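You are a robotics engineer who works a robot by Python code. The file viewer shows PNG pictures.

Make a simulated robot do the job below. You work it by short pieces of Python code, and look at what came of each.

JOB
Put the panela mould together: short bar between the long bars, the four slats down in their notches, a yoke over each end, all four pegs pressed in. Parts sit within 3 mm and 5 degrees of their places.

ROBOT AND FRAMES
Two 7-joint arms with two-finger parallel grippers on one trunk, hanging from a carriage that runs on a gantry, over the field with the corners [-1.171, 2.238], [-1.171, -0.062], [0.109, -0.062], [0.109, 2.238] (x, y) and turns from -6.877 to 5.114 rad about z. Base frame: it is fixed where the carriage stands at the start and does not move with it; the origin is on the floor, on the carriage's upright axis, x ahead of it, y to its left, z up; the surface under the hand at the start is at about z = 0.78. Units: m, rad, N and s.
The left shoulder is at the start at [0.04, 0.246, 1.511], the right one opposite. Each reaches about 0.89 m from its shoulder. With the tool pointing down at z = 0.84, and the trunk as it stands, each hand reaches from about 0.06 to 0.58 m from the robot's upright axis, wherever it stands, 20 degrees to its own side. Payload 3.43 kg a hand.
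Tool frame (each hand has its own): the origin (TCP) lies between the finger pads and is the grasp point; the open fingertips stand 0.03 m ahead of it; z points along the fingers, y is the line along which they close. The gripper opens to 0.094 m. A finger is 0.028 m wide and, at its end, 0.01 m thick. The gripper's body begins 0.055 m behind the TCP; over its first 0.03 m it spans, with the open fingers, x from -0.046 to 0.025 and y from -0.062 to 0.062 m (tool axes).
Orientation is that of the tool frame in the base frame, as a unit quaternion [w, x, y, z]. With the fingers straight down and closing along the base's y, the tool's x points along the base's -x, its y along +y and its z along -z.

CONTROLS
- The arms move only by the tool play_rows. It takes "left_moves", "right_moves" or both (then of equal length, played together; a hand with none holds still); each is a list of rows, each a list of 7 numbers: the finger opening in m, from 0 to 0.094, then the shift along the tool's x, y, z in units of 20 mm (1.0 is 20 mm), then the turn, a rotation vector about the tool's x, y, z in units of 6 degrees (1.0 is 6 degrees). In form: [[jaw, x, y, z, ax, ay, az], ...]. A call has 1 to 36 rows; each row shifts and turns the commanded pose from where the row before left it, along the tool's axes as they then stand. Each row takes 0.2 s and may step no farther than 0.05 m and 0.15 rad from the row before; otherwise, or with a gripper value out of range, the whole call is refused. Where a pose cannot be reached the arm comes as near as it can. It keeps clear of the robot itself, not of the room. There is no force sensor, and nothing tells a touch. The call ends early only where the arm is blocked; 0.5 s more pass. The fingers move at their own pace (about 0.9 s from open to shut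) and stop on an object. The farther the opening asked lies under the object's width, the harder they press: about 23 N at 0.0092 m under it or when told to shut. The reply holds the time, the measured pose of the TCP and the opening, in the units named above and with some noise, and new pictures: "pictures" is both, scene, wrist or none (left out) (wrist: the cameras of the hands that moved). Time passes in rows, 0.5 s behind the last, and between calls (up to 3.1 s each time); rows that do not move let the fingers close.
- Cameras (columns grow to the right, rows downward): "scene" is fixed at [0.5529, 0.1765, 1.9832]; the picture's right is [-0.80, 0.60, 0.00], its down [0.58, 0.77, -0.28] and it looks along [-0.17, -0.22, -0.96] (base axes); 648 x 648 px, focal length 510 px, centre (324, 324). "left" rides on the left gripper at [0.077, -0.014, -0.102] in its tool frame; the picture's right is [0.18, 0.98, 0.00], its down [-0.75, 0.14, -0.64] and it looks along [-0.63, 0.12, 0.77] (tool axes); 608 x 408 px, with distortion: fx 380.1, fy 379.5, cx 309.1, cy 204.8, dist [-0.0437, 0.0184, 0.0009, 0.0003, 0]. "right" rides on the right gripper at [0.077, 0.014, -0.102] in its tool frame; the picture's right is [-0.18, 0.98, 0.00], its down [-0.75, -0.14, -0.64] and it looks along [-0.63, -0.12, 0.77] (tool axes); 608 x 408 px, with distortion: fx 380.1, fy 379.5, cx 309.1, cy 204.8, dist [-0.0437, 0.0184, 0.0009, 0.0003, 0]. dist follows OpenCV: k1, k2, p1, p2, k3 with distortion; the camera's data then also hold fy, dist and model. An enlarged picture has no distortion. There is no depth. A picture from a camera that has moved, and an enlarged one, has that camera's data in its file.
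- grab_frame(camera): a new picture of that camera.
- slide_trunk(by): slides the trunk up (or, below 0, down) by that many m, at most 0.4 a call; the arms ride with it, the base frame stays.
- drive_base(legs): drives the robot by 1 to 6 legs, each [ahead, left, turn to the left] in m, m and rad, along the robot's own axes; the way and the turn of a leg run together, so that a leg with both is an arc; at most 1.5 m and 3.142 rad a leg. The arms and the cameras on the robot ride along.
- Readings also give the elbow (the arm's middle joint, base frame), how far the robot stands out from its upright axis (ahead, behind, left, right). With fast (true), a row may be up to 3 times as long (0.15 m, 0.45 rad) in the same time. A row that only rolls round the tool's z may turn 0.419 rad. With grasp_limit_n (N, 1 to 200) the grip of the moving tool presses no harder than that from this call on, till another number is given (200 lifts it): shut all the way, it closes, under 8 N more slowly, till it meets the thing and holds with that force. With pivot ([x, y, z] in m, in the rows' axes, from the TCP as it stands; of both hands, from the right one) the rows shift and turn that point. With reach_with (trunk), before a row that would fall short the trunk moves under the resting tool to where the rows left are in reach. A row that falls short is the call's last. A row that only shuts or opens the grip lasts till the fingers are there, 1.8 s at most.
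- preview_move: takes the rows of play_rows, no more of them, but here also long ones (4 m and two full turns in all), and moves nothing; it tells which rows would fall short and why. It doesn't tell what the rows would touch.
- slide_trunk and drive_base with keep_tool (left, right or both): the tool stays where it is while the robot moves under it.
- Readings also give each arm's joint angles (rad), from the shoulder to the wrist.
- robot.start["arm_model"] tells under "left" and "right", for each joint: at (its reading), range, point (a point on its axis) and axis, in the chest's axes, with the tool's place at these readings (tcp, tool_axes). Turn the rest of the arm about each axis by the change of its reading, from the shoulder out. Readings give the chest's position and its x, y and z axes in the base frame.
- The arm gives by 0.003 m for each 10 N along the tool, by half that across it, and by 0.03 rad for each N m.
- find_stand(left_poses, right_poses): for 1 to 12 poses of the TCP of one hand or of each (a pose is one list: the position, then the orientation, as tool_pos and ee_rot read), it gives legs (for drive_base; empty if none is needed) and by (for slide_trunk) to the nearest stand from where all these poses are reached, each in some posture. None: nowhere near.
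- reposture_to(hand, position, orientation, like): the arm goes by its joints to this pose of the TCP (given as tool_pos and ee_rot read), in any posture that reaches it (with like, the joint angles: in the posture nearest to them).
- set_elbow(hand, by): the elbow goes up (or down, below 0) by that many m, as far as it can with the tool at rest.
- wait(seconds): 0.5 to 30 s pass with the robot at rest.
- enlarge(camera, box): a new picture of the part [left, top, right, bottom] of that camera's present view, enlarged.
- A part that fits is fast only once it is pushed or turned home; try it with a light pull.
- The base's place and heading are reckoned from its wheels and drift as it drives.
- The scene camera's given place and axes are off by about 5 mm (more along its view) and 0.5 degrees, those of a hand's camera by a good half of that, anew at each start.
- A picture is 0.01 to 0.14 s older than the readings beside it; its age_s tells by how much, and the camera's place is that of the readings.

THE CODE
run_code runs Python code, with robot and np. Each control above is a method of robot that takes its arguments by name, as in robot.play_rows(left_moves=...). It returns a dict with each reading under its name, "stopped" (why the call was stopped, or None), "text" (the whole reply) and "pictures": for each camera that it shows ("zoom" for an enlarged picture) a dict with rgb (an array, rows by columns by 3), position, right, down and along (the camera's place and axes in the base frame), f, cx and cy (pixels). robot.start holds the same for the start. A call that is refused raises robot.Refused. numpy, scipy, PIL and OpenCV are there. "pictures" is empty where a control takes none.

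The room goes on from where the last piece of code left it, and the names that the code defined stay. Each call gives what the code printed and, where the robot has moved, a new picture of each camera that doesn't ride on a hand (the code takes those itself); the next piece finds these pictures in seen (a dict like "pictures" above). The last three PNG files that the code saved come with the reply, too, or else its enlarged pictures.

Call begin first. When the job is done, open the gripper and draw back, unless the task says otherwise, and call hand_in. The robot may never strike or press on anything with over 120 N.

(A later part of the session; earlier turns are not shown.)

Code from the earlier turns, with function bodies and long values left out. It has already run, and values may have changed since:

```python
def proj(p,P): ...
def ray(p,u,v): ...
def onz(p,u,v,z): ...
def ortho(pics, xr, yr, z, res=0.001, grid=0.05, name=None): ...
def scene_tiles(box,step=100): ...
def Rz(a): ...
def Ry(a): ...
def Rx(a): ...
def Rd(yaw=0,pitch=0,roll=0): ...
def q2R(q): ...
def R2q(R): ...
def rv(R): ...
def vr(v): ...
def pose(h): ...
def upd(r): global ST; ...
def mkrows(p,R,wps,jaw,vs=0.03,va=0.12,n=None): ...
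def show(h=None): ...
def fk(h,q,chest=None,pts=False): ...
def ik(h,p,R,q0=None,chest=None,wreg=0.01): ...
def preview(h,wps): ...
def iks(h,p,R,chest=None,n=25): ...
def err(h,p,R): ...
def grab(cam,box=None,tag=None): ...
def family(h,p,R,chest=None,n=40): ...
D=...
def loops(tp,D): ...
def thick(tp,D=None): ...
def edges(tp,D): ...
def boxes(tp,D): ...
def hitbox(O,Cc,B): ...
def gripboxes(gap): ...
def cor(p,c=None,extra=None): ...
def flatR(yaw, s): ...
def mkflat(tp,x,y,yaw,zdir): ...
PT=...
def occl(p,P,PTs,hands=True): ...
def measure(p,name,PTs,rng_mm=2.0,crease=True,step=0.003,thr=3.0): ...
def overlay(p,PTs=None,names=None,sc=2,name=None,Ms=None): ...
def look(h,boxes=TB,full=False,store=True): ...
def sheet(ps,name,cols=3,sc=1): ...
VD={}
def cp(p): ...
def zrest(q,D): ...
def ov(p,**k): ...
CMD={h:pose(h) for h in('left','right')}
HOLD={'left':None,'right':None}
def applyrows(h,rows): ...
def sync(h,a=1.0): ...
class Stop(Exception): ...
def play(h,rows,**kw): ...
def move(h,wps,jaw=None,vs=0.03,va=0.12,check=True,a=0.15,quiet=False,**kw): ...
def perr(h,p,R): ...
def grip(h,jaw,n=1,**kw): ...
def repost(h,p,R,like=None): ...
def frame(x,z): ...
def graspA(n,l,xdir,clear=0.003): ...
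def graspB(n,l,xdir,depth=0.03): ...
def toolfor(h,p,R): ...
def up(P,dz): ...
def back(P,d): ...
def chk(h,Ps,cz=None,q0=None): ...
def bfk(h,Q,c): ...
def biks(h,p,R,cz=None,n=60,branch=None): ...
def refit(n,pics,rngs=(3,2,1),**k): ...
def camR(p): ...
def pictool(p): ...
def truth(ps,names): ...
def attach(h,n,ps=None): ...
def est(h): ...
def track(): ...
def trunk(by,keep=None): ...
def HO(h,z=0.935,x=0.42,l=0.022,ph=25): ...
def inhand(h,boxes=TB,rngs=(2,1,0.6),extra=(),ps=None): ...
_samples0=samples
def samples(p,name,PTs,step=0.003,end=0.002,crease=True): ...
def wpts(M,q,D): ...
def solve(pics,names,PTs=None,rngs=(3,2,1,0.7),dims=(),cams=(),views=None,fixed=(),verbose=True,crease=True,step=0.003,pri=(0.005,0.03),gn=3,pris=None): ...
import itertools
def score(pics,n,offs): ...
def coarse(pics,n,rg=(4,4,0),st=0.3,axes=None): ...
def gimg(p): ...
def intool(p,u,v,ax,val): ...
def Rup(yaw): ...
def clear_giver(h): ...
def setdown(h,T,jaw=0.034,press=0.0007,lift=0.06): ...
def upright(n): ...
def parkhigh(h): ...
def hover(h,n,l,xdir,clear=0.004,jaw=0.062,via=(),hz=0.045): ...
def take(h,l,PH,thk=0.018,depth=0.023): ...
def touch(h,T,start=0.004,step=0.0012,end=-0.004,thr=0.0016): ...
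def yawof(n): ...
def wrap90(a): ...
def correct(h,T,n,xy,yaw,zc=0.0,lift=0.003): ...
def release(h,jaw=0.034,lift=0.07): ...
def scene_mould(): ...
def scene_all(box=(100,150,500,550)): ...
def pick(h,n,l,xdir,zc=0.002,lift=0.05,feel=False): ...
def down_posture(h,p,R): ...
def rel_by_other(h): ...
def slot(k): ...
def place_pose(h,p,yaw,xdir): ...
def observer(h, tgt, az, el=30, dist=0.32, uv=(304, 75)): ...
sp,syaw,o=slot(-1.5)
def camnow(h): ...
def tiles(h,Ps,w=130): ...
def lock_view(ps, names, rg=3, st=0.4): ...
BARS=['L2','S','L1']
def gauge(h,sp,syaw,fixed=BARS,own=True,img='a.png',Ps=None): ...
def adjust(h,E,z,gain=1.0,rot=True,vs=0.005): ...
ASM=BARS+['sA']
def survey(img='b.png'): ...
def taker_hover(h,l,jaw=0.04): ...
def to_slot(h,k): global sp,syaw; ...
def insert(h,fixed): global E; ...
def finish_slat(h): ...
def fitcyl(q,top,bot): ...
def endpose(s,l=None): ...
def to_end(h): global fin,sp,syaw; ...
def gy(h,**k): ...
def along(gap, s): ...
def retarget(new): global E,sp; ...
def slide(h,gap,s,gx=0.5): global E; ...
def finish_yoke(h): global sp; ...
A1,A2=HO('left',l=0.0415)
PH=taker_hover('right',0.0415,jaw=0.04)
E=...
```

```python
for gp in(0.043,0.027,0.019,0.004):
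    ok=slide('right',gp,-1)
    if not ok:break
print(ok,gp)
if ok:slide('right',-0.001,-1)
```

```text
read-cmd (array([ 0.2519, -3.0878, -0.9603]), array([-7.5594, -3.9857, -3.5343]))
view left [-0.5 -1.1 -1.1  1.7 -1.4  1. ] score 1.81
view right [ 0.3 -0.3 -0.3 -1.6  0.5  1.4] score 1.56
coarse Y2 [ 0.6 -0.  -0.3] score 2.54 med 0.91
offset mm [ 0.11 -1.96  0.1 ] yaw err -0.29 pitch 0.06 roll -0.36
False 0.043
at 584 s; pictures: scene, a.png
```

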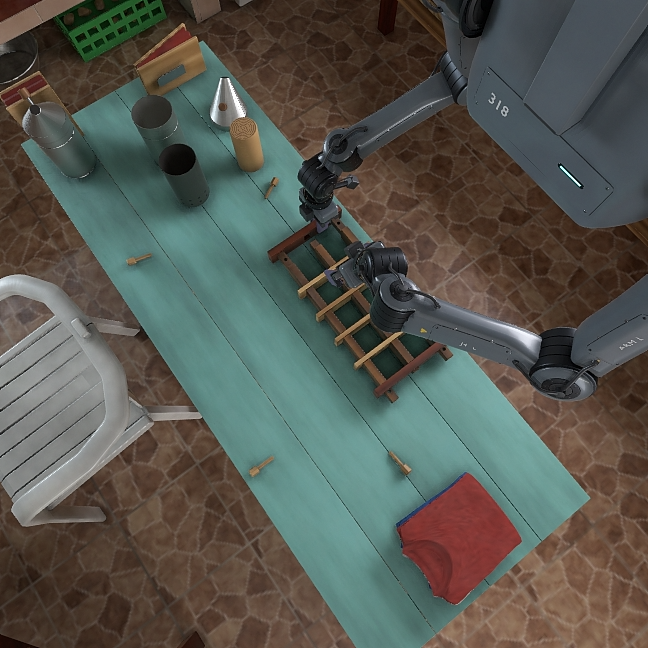

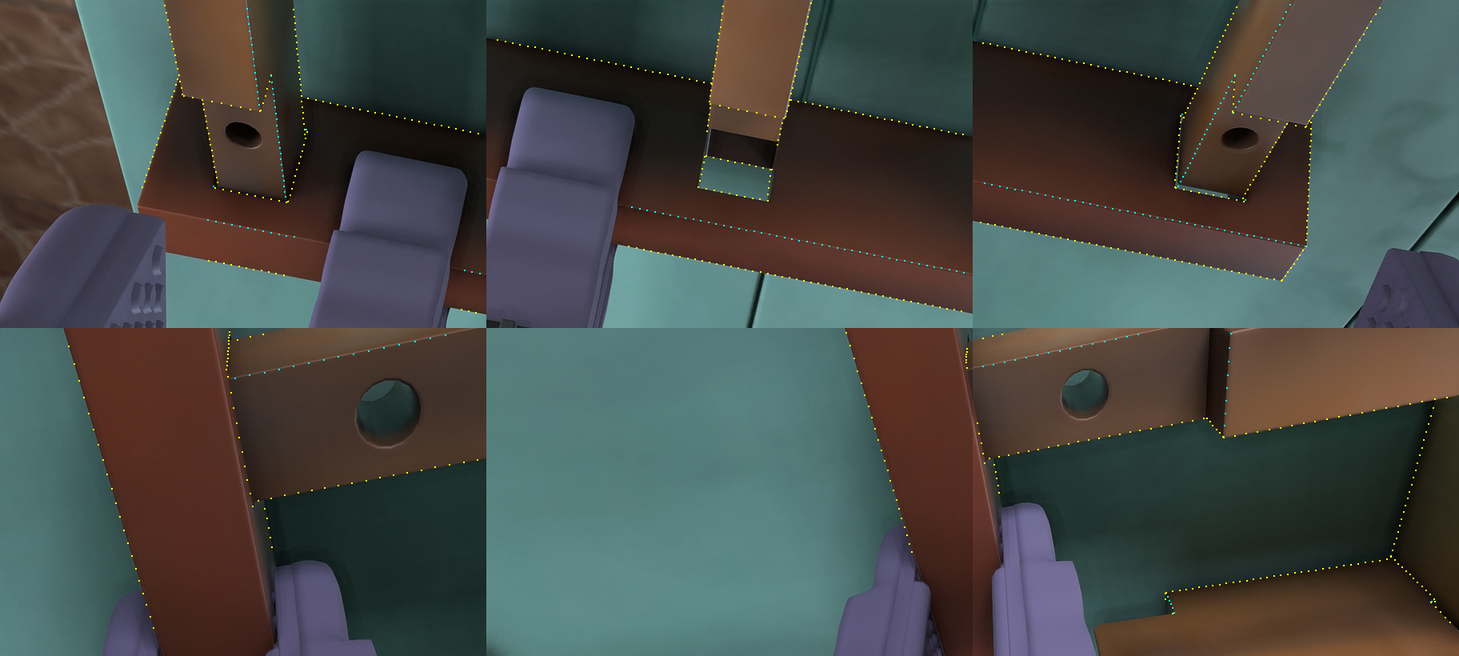

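```python
move('right',up(CMD['right'],0.0003),a=0,check=False,quiet=True)
E=(E[0]*np.array([1,0,1]),)+E[1:]
slide('right',0.035,-1)
```

```text
read-cmd (array([ 1.2001, -1.5878, -1.1611]), array([-5.5555, -3.9833,  0.4637]))
view left [-0.5 -0.9 -0.8  1.3 -1.9  1.5] score 1.78
view right [ 0.1 -0.5 -0.8 -1.   0.5  1. ] score 1.54
coarse Y2 [0.3 0.  0.3] score 2.31 med 0.92
offset mm [ 0.38 -0.52  0.02] yaw err -0.15 pitch 0.03 roll -0.34
at 586 s; pictures: scene, a.png
```

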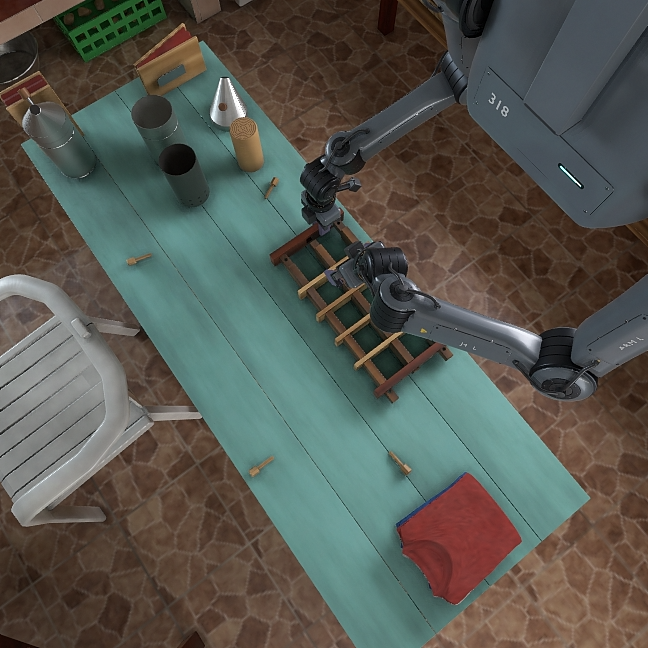

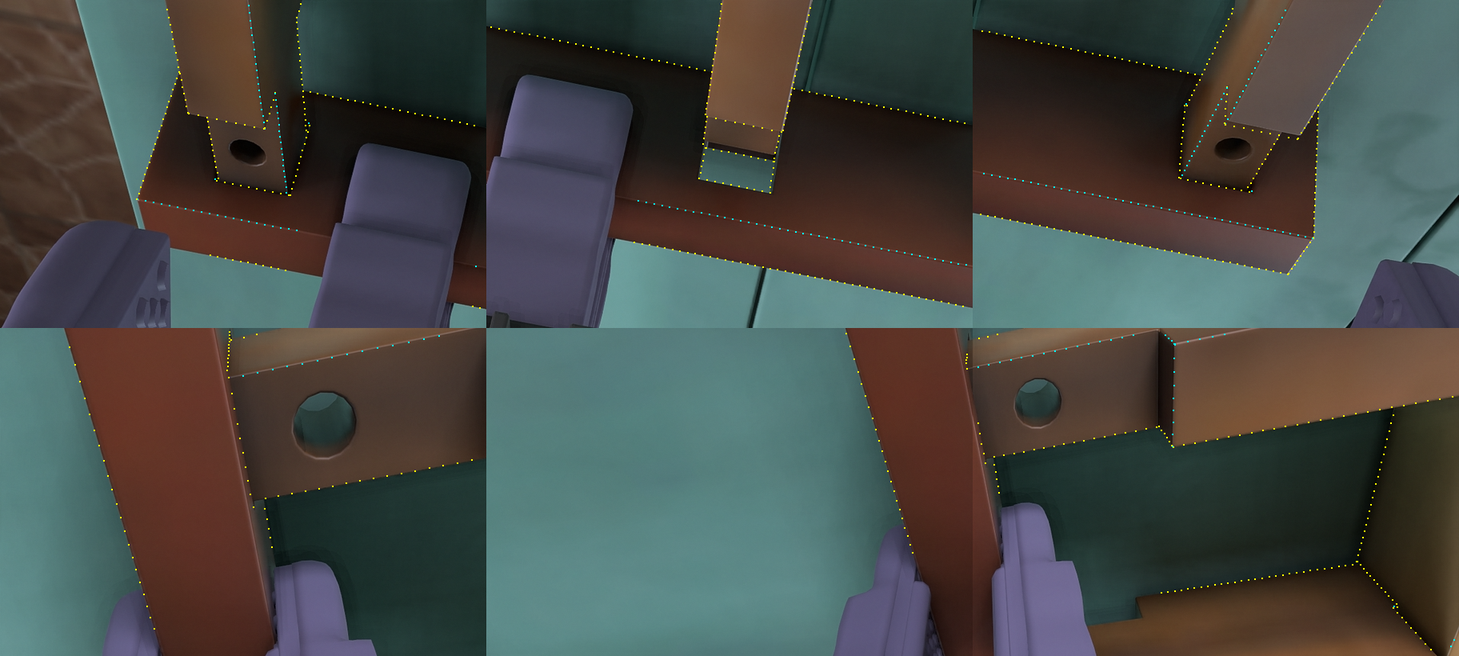

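```python
for gp in(0.027,0.019,0.004):
    ok=slide('right',gp,-1)
    if abs(E[0][1])>0.0022:ok=False;break
    ok=True
print(ok,gp)
if ok:slide('right',-0.0012,-1)
```

```text
read-cmd (array([ 1.0835, -1.0052, -1.0007]), array([-5.5555, -3.9833,  0.4637]))
view left [-1.  -1.4 -0.2  1.5 -0.9  4.3] score 1.85
view right [ 0.4 -0.6 -0.4  0.7  1.1  0.5] score 1.48
coarse Y2 [ 0.3 -0.  -0.3] score 2.08 med 0.95
offset mm [ 0.23 -0.61  0.39] yaw err -0.20 pitch 0.19 roll -0.55
read-cmd (array([ 0.6916, -3.2175, -1.954 ]), array([-9.559 , -1.9868, -1.5328]))
view left [-1.3 -1.   0.5  0.3  2.2  3.8] score 1.75
view right [ 0.1 -0.4 -0.2 -0.7  1.   1. ] score 1.61
coarse Y2 [-0.3  0.   0.6] score 2.09 med 0.97
offset mm [ 0.23 -2.1   0.47] yaw err -0.35 pitch 0.23 roll -0.81
read-cmd (array([ 0.6998, -2.3213, -1.5694]), array([-7.557 , -1.9849,  0.4652]))
view left [-1.4 -0.8  1.5 -0.6  1.8  1.6] score 1.73
view right [-0.3 -0.6 -0.2  0.5 -2.  -0.9] score 1.61
coarse Y2 [-0.3  0.   0.9] score 1.98 med 0.93
offset mm [-0.28  1.2   1.54] yaw err -0.21 pitch 0.01 roll -1.18
True 0.004
read-cmd (array([ 0.1581, -1.8193, -0.4505]), array([-7.557 , -1.9849,  0.4652]))
view left [-1.  -1.   1.1 -0.4  1.2  3.1] score 1.95
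view right [-0.3  1.4  0.3  0.5 -1.9 -1.8] score 1.70
coarse Y2 [-0. -0. -0.] score 1.89 med 0.90
offset mm [-0.27 -0.22  0.92] yaw err -0.21 pitch 0.12 roll -1.02
at 592 s; pictures: scene, a.png
```

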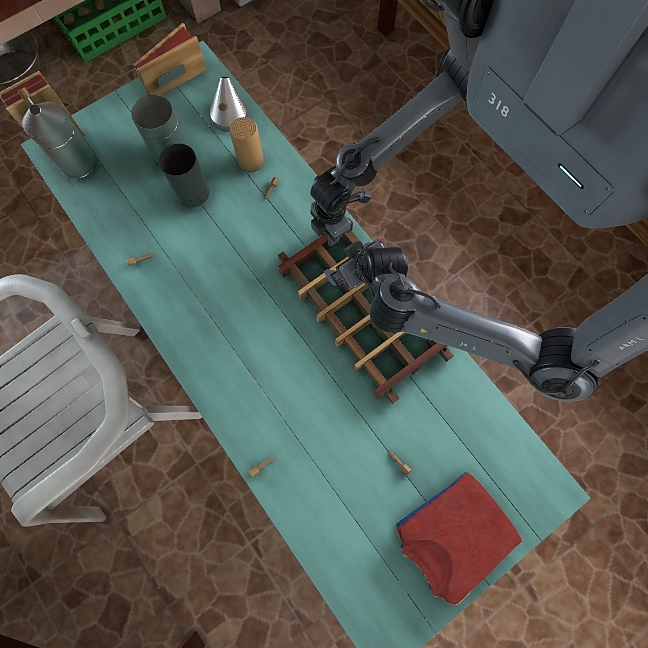

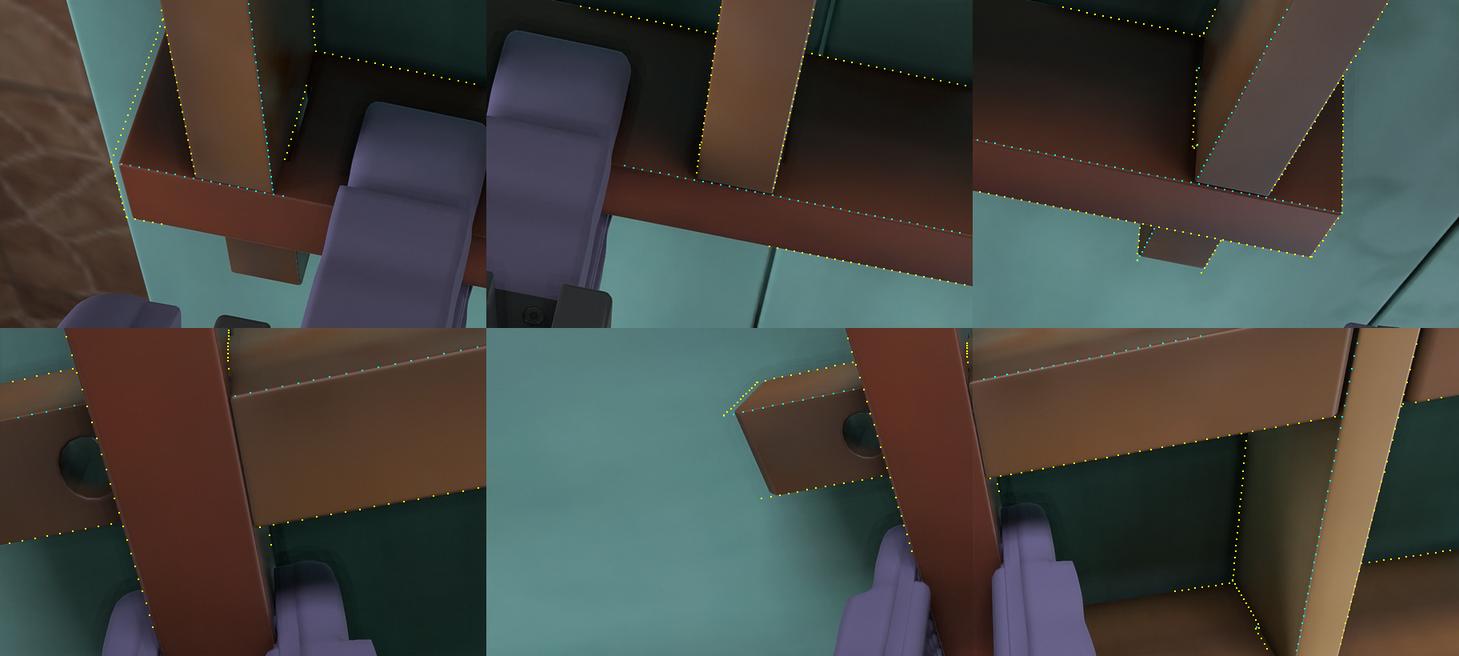

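```python
p,R=CMD['right'];move('right',(p+[0,0.0005,0],Rz(0.45)@R),a=0,check=False,quiet=True)
E=gy('right')
finish_yoke('right')
```

```text
view left [-1.7 -1.1  0.7 -0.6  1.6  5.5] score 1.80
view right [-0.6 -0.3  0.8  0.8 -2.1 -0.7] score 1.67
coarse Y2 [-0. -0. -0.] score 1.85 med 0.91
offset mm [-0.26  0.01  1.48] yaw err 0.09 pitch 0.13 roll -1.05
left [0.3785 0.3408 0.9705] x [ 0.341  0.94  -0.001] z [ 0.001 -0.002 -1.   ] gap 0.0941 q [0.429, 0.922, -0.86, 1.634, -1.269, -0.602, 0.028] elb [0.152, 0.5013, 1.3114] chest z 1.5076
right [ 0.4    -0.3499  0.9688] x [-0.417 -0.909 -0.003] z [ 0.003  0.002 -1.   ] gap 0.033 q [0.017, -0.054, 0.487, 1.637, -0.806, -1.646, -0.822] elb [0.0757, -0.2396, 1.1687] chest z 1.5076
L2 [ 0.1617 -0.1003  0.8   ] yaw 89.86  n 609 mad 0.06 sd [0.04 0.23 0.33]
S [ 0.2444 -0.1012  0.8   ] yaw 89.91  n 673 mad 0.09 sd [0.04 0.29 0.39]
L1 [ 0.3278 -0.099   0.8   ] yaw 90.00  n 425 mad 0.11 sd [0.05 0.22 0.37]
sA [ 0.2447 -0.2118  0.8   ] yaw 0.15  n 404 mad 0.06 sd [0.14 0.05 0.9 ]
sB [ 0.2448 -0.1367  0.8   ] yaw 0.15  n 449 mad 0.08 sd [0.12 0.05 0.75]
sC [ 0.2451 -0.0619  0.8   ] yaw 0.34  n 256 mad 0.20 sd [0.19 0.1  1.85]
sD [0.2446 0.0098 0.8   ] yaw 0.20  n 136 mad 0.25 sd [0.36 0.11 1.9 ]
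Y1 [0.2455 0.0901 0.8   ] yaw 0.11  n 94 mad 0.08 sd [0.21 0.11 1.57]
Y2 [ 0.2448 -0.2906  0.8   ] yaw 0.13  n 287 mad 0.08 sd [0.13 0.07 1.05]
at 602 s; pictures: scene, a.png, b.png
```

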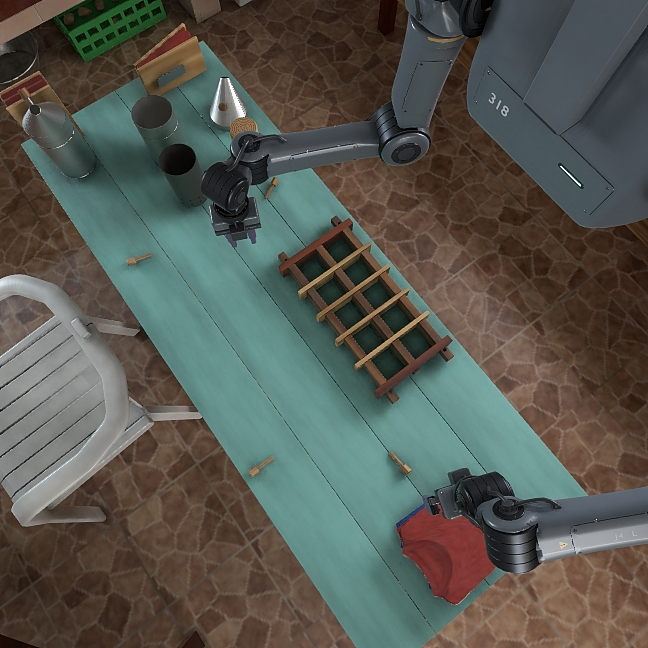

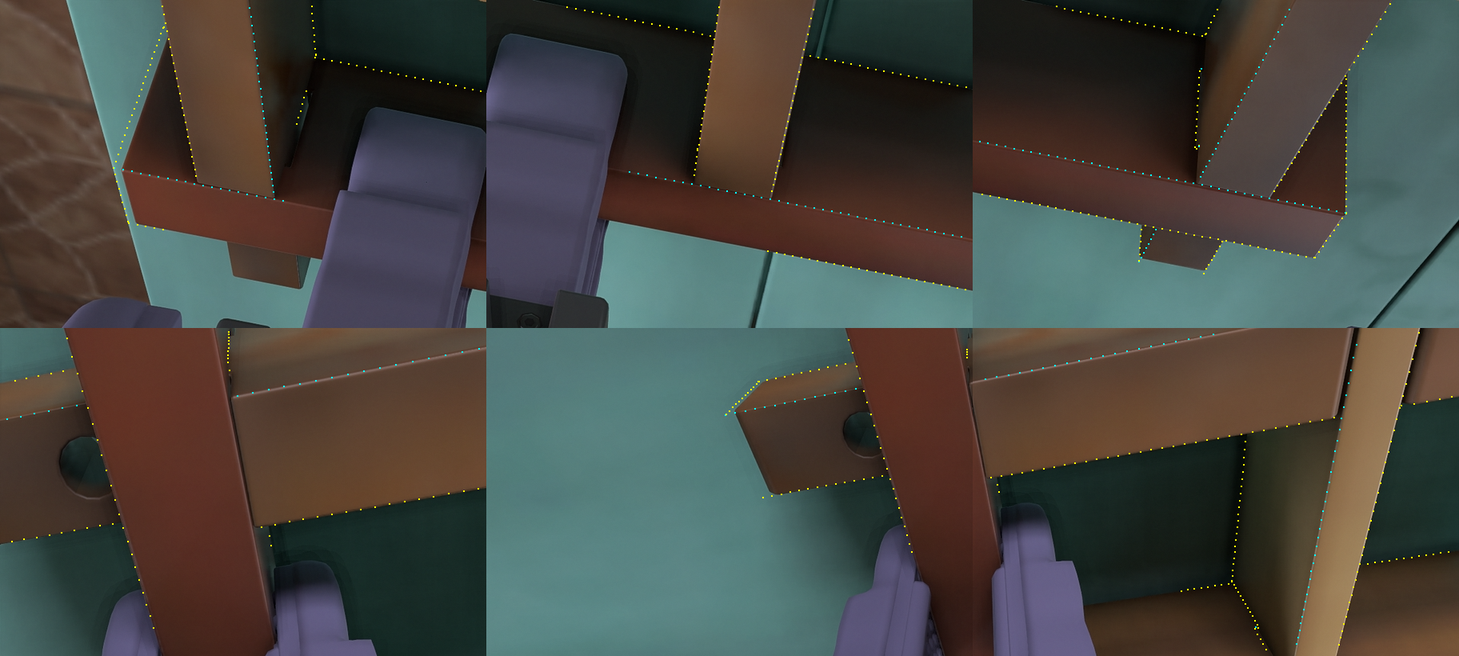

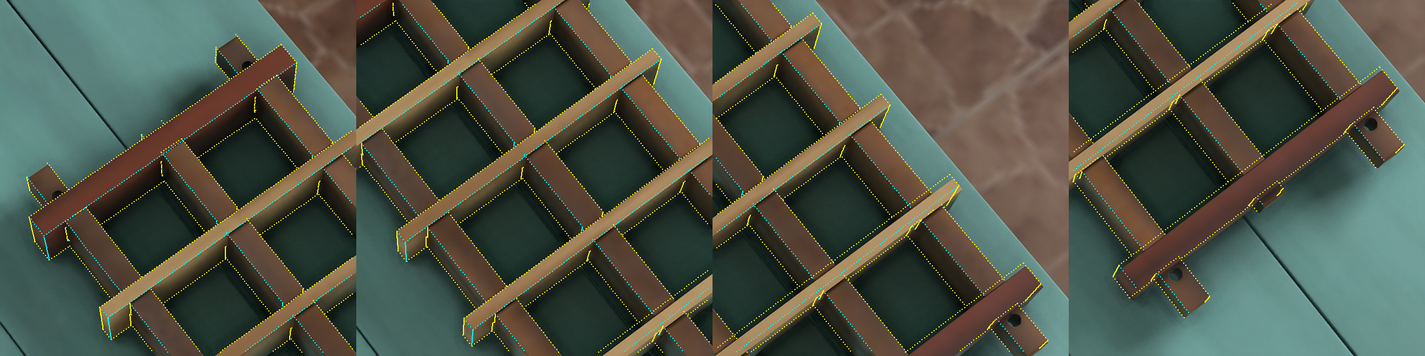

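```python
def nominal(c,yaw):
    R=Rz(yaw);o=lambda x,y:np.array([c[0],c[1],D['zt']+0.0225])+R@[x,y,0]
    for n,x in zip(BARS,(-1,0,1)):PT[n].update(p=o(x*0.083,0),R=Rz(yaw+90),mode='up')
    for n,k in zip(('sA','sB','sC','sD'),(-1.5,-.5,.5,1.5)):PT[n].update(p=o(0,k*0.075),R=R.copy(),mode='up')
    for n,k in(('Y1',1),('Y2',-1)):PT[n].update(p=o(0,k*0.1915),R=R.copy(),mode='up')
def survey(img='b.png',c=None):
    zs=scene_mould();c=PT['S']['p'][:2] if c is None else c;nominal(c,0.0)
    g=np.array(list(itertools.product(np.arange(-5,5.1,0.4),np.arange(-5,5.1,0.4),[0])))*1e-3
    s=sum(score(zs,n,g) for n in ASM);nominal(c+g[s.argmax()][:2],0.0)
    solve(zs,ASM,rngs=(1.2,0.8,0.7));sheet([ov(z) for z in zs],img,4,0.55)
survey()
D.update(pA=0.016,pH=0.020,pc=0.0015,pD=0.008,pS=0.042,pt=0.004,pd=0.0055)
_edges0,_boxes0=edges,boxes
def pegedges(D):
    E=[];N=24;A=np.arange(N)*2*np.pi/N;h=np.pi/N
    def u(a):return np.array([np.cos(a),np.sin(a),0])
    Z=np.array([0,0,1.]);r=D['pD']/2;r2=D['pd']/2;z1=-D['pS']+D['pt'];z2=-D['pS'];sl=(r-r2)/D['pt']
    cn=lambda a:(u(a)-sl*Z)/np.hypot(1,sl)
    for a in A:
        E.append([u(a)*r,u(a)*r+z1*Z,u(a-h),u(a+h)]);E.append([u(a)*r+z1*Z,u(a)*r2+z2*Z,cn(a-h),cn(a+h)])
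        E.append([u(a)*r2+z2*Z,u(a+2*h)*r2+z2*Z,cn(a+h),-Z])
    Rr=D['pA']/np.sqrt(3);R2=Rr-D['pc']*1.155;zt=D['pH']-D['pc'];h=np.pi/6
    for a in np.arange(6)*np.pi/3:
        c=(u(a+h)+Z)/np.sqrt(2)
        E.append([u(a)*Rr,u(a)*Rr+zt*Z,u(a-h),u(a+h)]);E.append([u(a)*Rr,u(a+2*h)*Rr,u(a+h),-Z])
        E.append([u(a)*Rr+zt*Z,u(a+2*h)*Rr+zt*Z,u(a+h),c]);E.append([u(a)*R2+D['pH']*Z,u(a+2*h)*R2+D['pH']*Z,c,Z])
    return np.array(E)
_pc={}
def edges(tp,D):
    if tp!='peg':return _edges0(tp,D)
    k=tuple(D[x] for x in('pA','pH','pc','pD','pS','pt','pd'))
    if k not in _pc:_pc[k]=pegedges(D)
    return _pc[k]
def boxes(tp,D):
    if tp!='peg':return _boxes0(tp,D)
    a=D['pA']/2*0.98;b=D['pD']/2*0.69;z=D['pH']-D['pc']
    return np.array([[[-a*0.577,-a,1e-4],[a*0.577,a,z]],[[-a*0.85,-a*0.5,1e-4],[a*0.85,a*0.5,z]],[[-b,-b,-D['pS']+D['pt']],[b,b,0]]])
_samples1=samples
def samples(p,name,PTs,step=0.003,end=0.002,crease=True):
    if PTs[name]['tp']!='peg':return _samples1(p,name,PTs,step,end,crease)
    S=_samples0(p,name,PTs,0.0012,0.0002,crease);e=edges('peg',D)[S['ei']]
    ok=S['sil']|((S['ei']>=72)&((e[:,2]*e[:,3]).sum(1)<0.6));S={k:v[ok] for k,v in S.items()};S['o']=np.zeros((ok.sum(),3));return S
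def mkpeg(head,tip):
    head=np.array(head);Z=np.r_[head-np.array(tip),0];Z/=np.linalg.norm(Z);Y=np.array([0,0,1.])
    return dict(tp='peg',p=np.r_[head,D['zt']+0.008]-Z*0.010,R=np.array([np.cross(Y,Z),Y,Z]).T,mode='free')
PT['p1']=mkpeg((0.4035,0.263),(0.407,0.212));PT['p2']=mkpeg((0.679,0.061),(0.627,0.0615));PT['p3']=mkpeg((0.639,-0.549),(0.588,-0.535));PT['p4']=mkpeg((0.217,-0.517),(0.262,-0.493))
PEGS=['p1','p2','p3','p4'];zp=[]
for n in PEGS:
    z=grab('scene',tiles('scene',[PT[n]['p']-PT[n]['R'][:,2]*0.01],w=108)[0]);zp.append(z);coarse([z],n,(5,0,5));solve([z],[n],rngs=(1,0.7),pri=(0.002,0.08))
def crop(I,p,P,w):
    u,v=proj(cp(p),P);return I.crop((int(u-w),int(v-w),int(u+w),int(v+w)))
sheet([crop(ov(z),z,PT[n]['p']-PT[n]['R'][:,2]*0.01,110) for z,n in zip(zp,PEGS)],'a.png',4,1.6)
```

```text
L2 [ 0.1617 -0.0992  0.8   ] yaw 89.86  n 638 mad 0.05 sd [0.04 0.13 0.32]
S [ 0.2444 -0.099   0.8   ] yaw 89.91  n 707 mad 0.08 sd [0.04 0.15 0.38]
L1 [ 0.3278 -0.0989  0.8   ] yaw 90.00  n 424 mad 0.10 sd [0.05 0.2  0.36]
sA [ 0.2447 -0.2118  0.8   ] yaw 0.15  n 402 mad 0.06 sd [0.14 0.05 0.91]
sB [ 0.2448 -0.1367  0.8   ] yaw 0.15  n 449 mad 0.08 sd [0.12 0.05 0.75]
sC [ 0.245  -0.0617  0.8   ] yaw 0.16  n 420 mad 0.10 sd [0.16 0.05 0.8 ]
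sD [0.245  0.0133 0.8   ] yaw 0.17  n 448 mad 0.08 sd [0.26 0.05 0.78]
Y1 [0.2454 0.0926 0.8   ] yaw 0.15  n 276 mad 0.05 sd [0.18 0.05 0.7 ]
Y2 [ 0.2448 -0.2906  0.8   ] yaw 0.13  n 287 mad 0.08 sd [0.13 0.07 1.05]
coarse p1 [1.4 0.5 0. ] score 2.89 med 1.53
p1 [0.4052 0.2534 0.7865] yaw -174.49 tilt X -3.18 Y 86.79 n 157 mad 0.12 sd [ 0.25  0.18  1.86 48.59 57.11  7.1 ]
coarse p2 [1.6 1.3 0. ] score 3.12 med 1.34
p2 [0.6707 0.0623 0.7856] yaw 89.83 tilt X 3.28 Y 84.78 n 151 mad 0.05 sd [ 0.23  0.2   1.94 62.85 24.11  6.11]
coarse p3 [0.8 0.2 0. ] score 3.17 med 1.46
p3 [ 0.6299 -0.5458  0.786 ] yaw 75.32 tilt X -2.20 Y 87.01 n 172 mad 0.13 sd [ 0.25  0.99  1.66 30.71 45.38 26.54]
coarse p4 [-0.8 -1.2  0. ] score 2.70 med 1.55
p4 [ 0.2249 -0.5134  0.7855] yaw -63.63 tilt X -3.51 Y 84.24 n 146 mad 0.06 sd [ 0.5   0.97  1.67 31.85 35.09 14.68]
at 602 s; pictures: b.png, a.png
```

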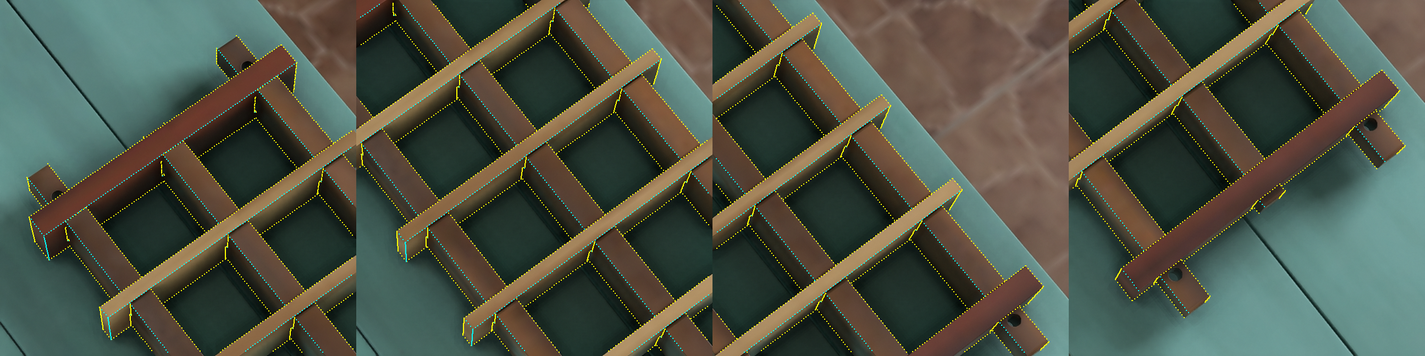

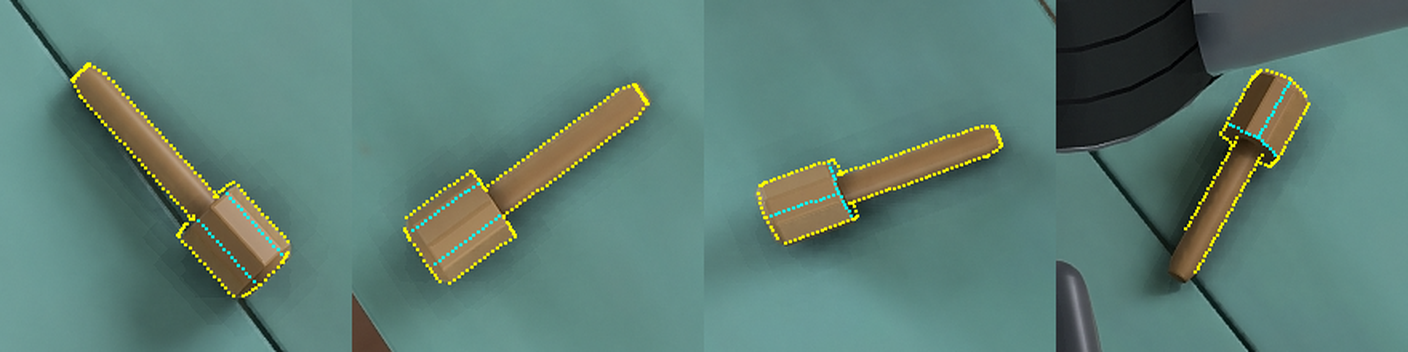

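```python
down_posture('left',[0.39,0.30,0.95],Rd(-85))
PP=[]
def pegc(n):return PT[n]['p']-PT[n]['R'][:,2]*0.011
for yaw,pit in[(30,-10),(-20,-25),(-85,0)]:
    R=Rd(yaw,pit);c=pegc('p1');p=c-R[:,2]*0.08-R[:,0]*0.005
    move('left',(p,R),jaw=0.07)
    ps=look('left',tiles('left',[c],w=190),store=False);PP+=ps
    v=ps[0]['vid'];VD[v]=np.zeros(6);Rc=camR(ps[0]);g=np.array(list(itertools.product(np.arange(-4,4.1,.3),np.arange(-4,4.1,.3),[0])))*1e-3
    VD[v][:3]=g[score(ps,'p1',-g@Rc.T).argmax()];print(VD[v]*1e3)
solve(PP+[zp[0]],['p1'],rngs=(1.5,1,0.7,0.5,0.5),dims=['pA','pH','pc','pD','pS','pt','pd'],views=(0.0008,0.001),pri=(0.002,0.1))
print(PT['p1']['R'])
sheet([ov(p) for p in PP],'a.png',3,0.9)
```

```text
like (0.41, array([-0.04,  0.01, -0.03,  1.62,  0.88, -1.58, -2.34]), array([0.06, 0.25, 1.17]))
left [0.3909 0.3018 0.9495] x [-0.092  0.996  0.   ] z [ 0.  0. -1.] gap 0.0941 q [-0.068, 0.007, 0.002, 1.648, 0.717, -1.581, -2.199] elb [0.0499, 0.2496, 1.1692] chest z 1.5078
[-1.3  2.6  0.   0.   0.   0. ]
!! move err left [-1.3789 -3.447  -0.0704] 0.005773428987022053
[-0.4  1.7  0.   0.   0.   0. ]
[1.7 0.5 0.  0.  0.  0. ]
p1 [0.4051 0.2539 0.7853] yaw -176.25 tilt X -9.26 Y 79.48 n 528 mad 0.11 sd [ 0.11  0.14  0.66  6.05 18.58  2.96]
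{'pA': 15.76, 'pH': 20.12, 'pc': 2.87, 'pD': 7.96, 'pS': 42.73, 'pt': 4.45, 'pd': 5.52}
[[-0.9848 -0.1543 -0.0792]
 [-0.0646 -0.0977  0.9931]
 [-0.161   0.9832  0.0862]]
at 616 s; pictures: scene, a.png
```

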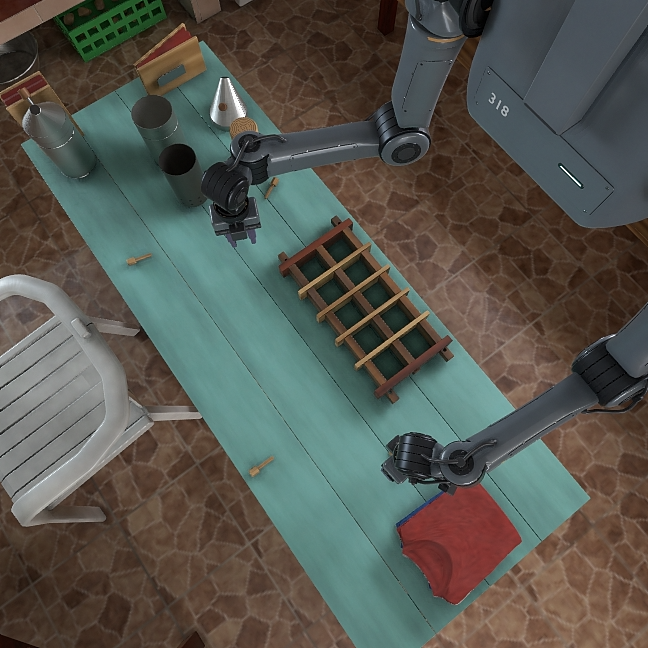

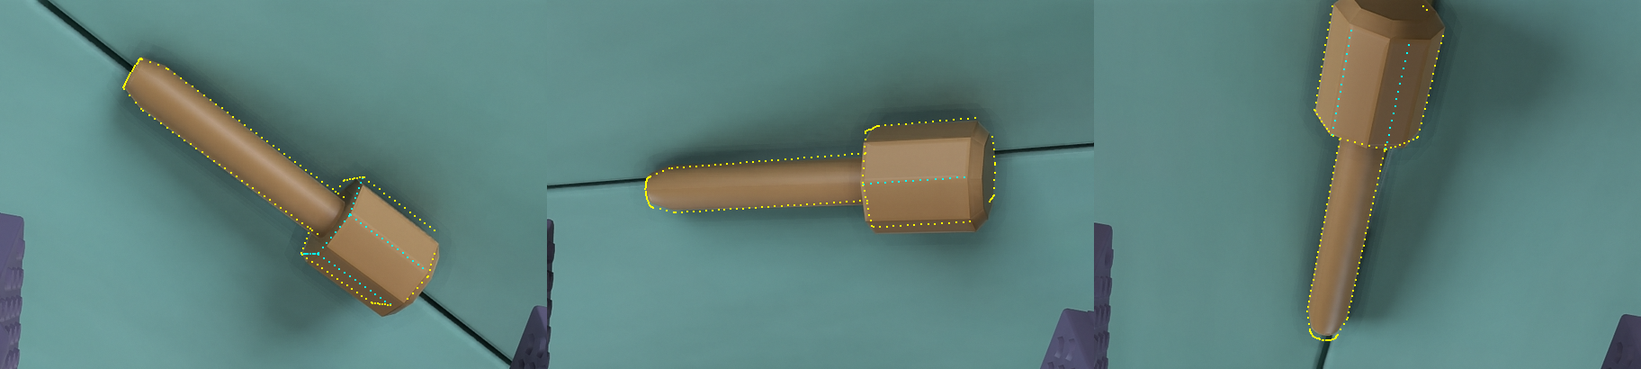

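```python
R=Rd(-85,-20);c=PT['p1']['p']+PT['p1']['R'][:,2]*0.01
move('left',(c-R[:,2]*0.075,R))
a=grab('left',tiles('left',[c],w=100)[0]);ps=look('left',tiles('left',[pegc('p1')],w=190),store=False);PP+=ps
sheet([a,PP[1]],'a.png',2,1.2)
```

```text
at 617 s; pictures: scene, a.png
```

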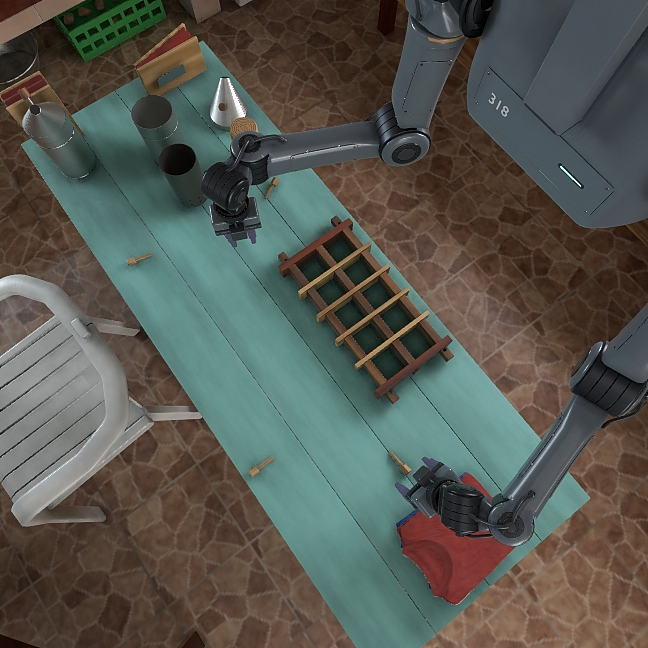

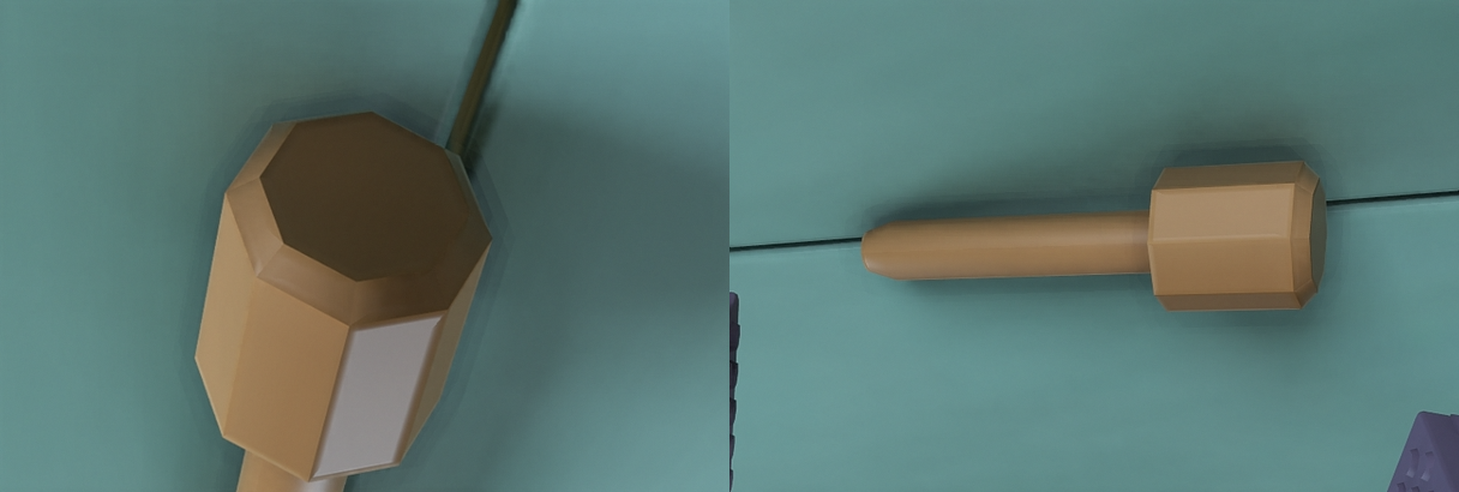

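```python
def pegedges(D):
    E=[];N=24;A=np.arange(N)*2*np.pi/N;h=np.pi/N
    def u(a):return np.array([np.cos(a),np.sin(a),0])
    Z=np.array([0,0,1.]);r=D['pD']/2;r2=D['pd']/2;z1=-D['pS']+D['pt'];z2=-D['pS'];sl=(r-r2)/D['pt']
    cn=lambda a:(u(a)-sl*Z)/np.hypot(1,sl)
    for a in A:
        E.append([u(a)*r,u(a)*r+z1*Z,u(a-h),u(a+h)]);E.append([u(a)*r+z1*Z,u(a)*r2+z2*Z,cn(a-h),cn(a+h)])
        E.append([u(a)*r2+z2*Z,u(a+2*h)*r2+z2*Z,cn(a+h),-Z])
    h=np.pi/8;Rr=D['pA']/2/np.cos(h);R2=Rr-D['pc'];zt=D['pH']-D['pc']
    for a in np.arange(8)*np.pi/4+h:
        c=(u(a+h)+Z)/np.sqrt(2)
        E.append([u(a)*Rr,u(a)*Rr+zt*Z,u(a-h),u(a+h)]);E.append([u(a)*Rr,u(a+2*h)*Rr,u(a+h),-Z])
        E.append([u(a)*Rr+zt*Z,u(a+2*h)*Rr+zt*Z,u(a+h),c]);E.append([u(a)*R2+D['pH']*Z,u(a+2*h)*R2+D['pH']*Z,c,Z])
    return np.array(E)
_pc.clear()
def boxes(tp,D):
    if tp!='peg':return _boxes0(tp,D)
    a=D['pA']/2*0.98;b=D['pD']/2*0.69;z=D['pH']-D['pc'];t=0.41
    return np.array([[[-a*t,-a,1e-4],[a*t,a,z]],[[-a,-a*t,1e-4],[a,a*t,z]],[[-a*.7,-a*.7,1e-4],[a*.7,a*.7,z]],[[-b,-b,-D['pS']+D['pt']],[b,b,0]]])
def samples(p,name,PTs,step=0.003,end=0.002,crease=True):
    if PTs[name]['tp']!='peg':return _samples1(p,name,PTs,step,end,crease)
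    S=_samples0(p,name,PTs,0.0012,0.0002,crease);e=edges('peg',D)[S['ei']]
    ok=S['sil']|((S['ei']>=72)&((e[:,2]*e[:,3]).sum(1)<0.75));S={k:v[ok] for k,v in S.items()};S['o']=np.zeros((ok.sum(),3));return S
def spin(ps,n):
    R=PT[n]['R'].copy();s=[]
    A=np.arange(-22.5,22.5,2.5)
    for a in A:PT[n]['R']=R@Rz(a);s.append(score(ps,n,np.zeros((1,3)))[0])
    PT[n]['R']=R@Rz(A[np.argmax(s)])
def shiftview(ps,n,rg=4):
    v=ps[0]['vid'];VD[v]=np.zeros(6);Rc=camR(ps[0]);g=np.array(list(itertools.product(np.arange(-rg,rg+.1,.25),np.arange(-rg,rg+.1,.25),[0])))*1e-3
    VD[v][:3]=g[score(ps,n,-g@Rc.T).argmax()]
D.update(pA=0.0166,pH=0.020,pc=0.002,pD=0.0078,pS=0.043,pt=0.004,pd=0.005)
PT['p1']['p'][2]=D['zt']+0.009
for p in PP:shiftview([p],'p1')
spin(PP,'p1')
for k in range(2):
    solve(PP+[zp[0]],['p1'],rngs=(1.0,0.7,0.5),dims=['pA','pH','pc','pD','pS','pt','pd'],views=(0.0008,0.001),pri=(0.002,0.1));spin(PP,'p1')
print(PT['p1']['R'],[(VD[p['vid']]*1e3).round(1) for p in PP])
sheet([ov(p) for p in PP],'a.png',4,0.7)
```

```text
p1 [0.4051 0.2541 0.7863] yaw -178.48 tilt X -22.38 Y 66.33 n 1150 mad 0.02 sd [0.09 0.1  0.53 2.65 7.76 1.81]
{'pA': 16.58, 'pH': 19.91, 'pc': 1.99, 'pD': 7.98, 'pS': 42.88, 'pt': 4.04, 'pd': 5.41}
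p1 [0.4051 0.2541 0.7863] yaw -178.49 tilt X -22.41 Y 66.30 n 1150 mad 0.02 sd [0.09 0.1  0.53 2.65 7.76 1.81]
{'pA': 16.58, 'pH': 19.91, 'pc': 1.99, 'pD': 7.98, 'pS': 42.88, 'pt': 4.05, 'pd': 5.42}
[[-0.9396 -0.3331 -0.0787]
 [-0.0308 -0.1467  0.9887]
 [-0.3409  0.9314  0.1275]] [array([ 0. , -0.2,  0.2,  0.1,  0. , -0.1]), array([ 0.2,  0. , -0.2,  0.1,  0. ,  0.2]), array([ 1.3,  0.3, -0. , -0.1,  0.5,  0. ]), array([ 1.7, -0.3, -0.3,  0.1,  0.4,  0.2])]
at 617 s; pictures: a.png
```

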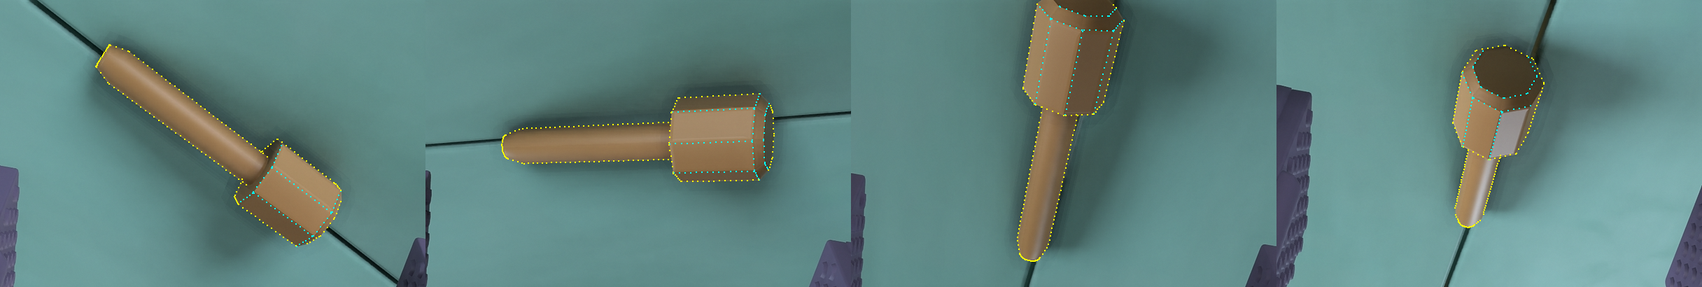

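```python
D.update(pA=0.0166,pH=0.020,pc=0.002,pD=0.008,pS=0.043,pt=0.004,pd=0.0054,hD=0.0086,hl=0.205)
_edges1,_boxes1,_samples2,_zrest0=edges,boxes,samples,zrest
def edges(tp,D):
    if tp!='hole':return _edges1(tp,D)
    a=np.arange(24)*np.pi/12;u=lambda a:np.c_[np.cos(a),np.sin(a),0*a];r=D['hD']/2
    return np.stack([u(a)*r,u(a+np.pi/12)*r,-u(a+np.pi/24),np.tile([0,0,1.],(24,1))],1)
def boxes(tp,D):return np.array([[[0,0,-1e-3],[1e-6,1e-6,-0.9e-3]]]) if tp=='hole' else _boxes1(tp,D)
def samples(p,name,PTs,step=0.003,end=0.002,crease=True):
    if PTs[name]['tp']!='hole':return _samples2(p,name,PTs,step,end,crease)
    S=_samples0(p,name,PTs,0.001,0.0003,True);S['o']=np.zeros((len(S['ei']),3));S['sil']=np.ones(len(S['ei']),bool);return S
def zrest(q,D):return D['zt']+0.034 if q['tp']=='hole' else _zrest0(q,D)
def holes():
    for n,b,s in(('hNL','L2',1),('hFL','L1',1),('hNR','L2',-1),('hFR','L1',-1)):
        q=PT[b];PT[n]=dict(tp='hole',p=q['p']+q['R'][:,0]*np.sign(q['R'][1,0])*s*D['hl']+[0,0,0.0115],R=np.eye(3),mode='up')
holes();HP=[]
for n,b in(('hFL','L1'),('hNL','L2')):
    R=Rd(-90,10);c=PT[n]['p'];move('left',(c+[0,-0.02,0.095],R),jaw=0.08)
    ps=look('left',tiles('left',[c],w=150)+[[195,30,420,181]],store=False);lock_view(ps,[b,'Y1','sD'])
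    coarse(ps,n,(2,2,0),st=0.2);solve(ps,[n],rngs=(0.7,0.5,0.4),dims=['hD']);HP.append(ps[0])
    print(n,'in bar',(PT[n]['p']-PT[b]['p'])@PT[b]['R']*1e3,'from yoke centre',(PT[n]['p']-PT['Y1']['p'])@PT['Y1']['R']*1e3)
sheet([ov(p) for p in HP],'a.png',2,1.2)
```

```text
view left [ 0.3 -0.7 -0.4 -2.6  1.3 -0.6] score 2.48
coarse hFL [-0.  1.  0.] score 2.79 med 1.21
hFL [0.3278 0.1069 0.8115] yaw -0.03  n 76 mad 0.05 sd [ 0.08  0.07 29.6 ]
{'hD': 8.87}
hFL in bar [205.8175  -0.0401  11.5   ] from yoke centre [82.4581 14.0911 11.5   ]
view left [-0.6 -1.4  0.8 -1.8  0.4 -0.5] score 1.76
coarse hNL [-0.   0.6  0. ] score 2.89 med 1.26
hNL [0.1621 0.1063 0.8115] yaw -0.03  n 76 mad 0.05 sd [ 0.08  0.07 29.62]
{'hD': 8.78}
hNL in bar [205.5009   0.0292  11.5   ] from yoke centre [-83.2737  13.9037  11.5   ]
at 621 s; pictures: scene, a.png
```

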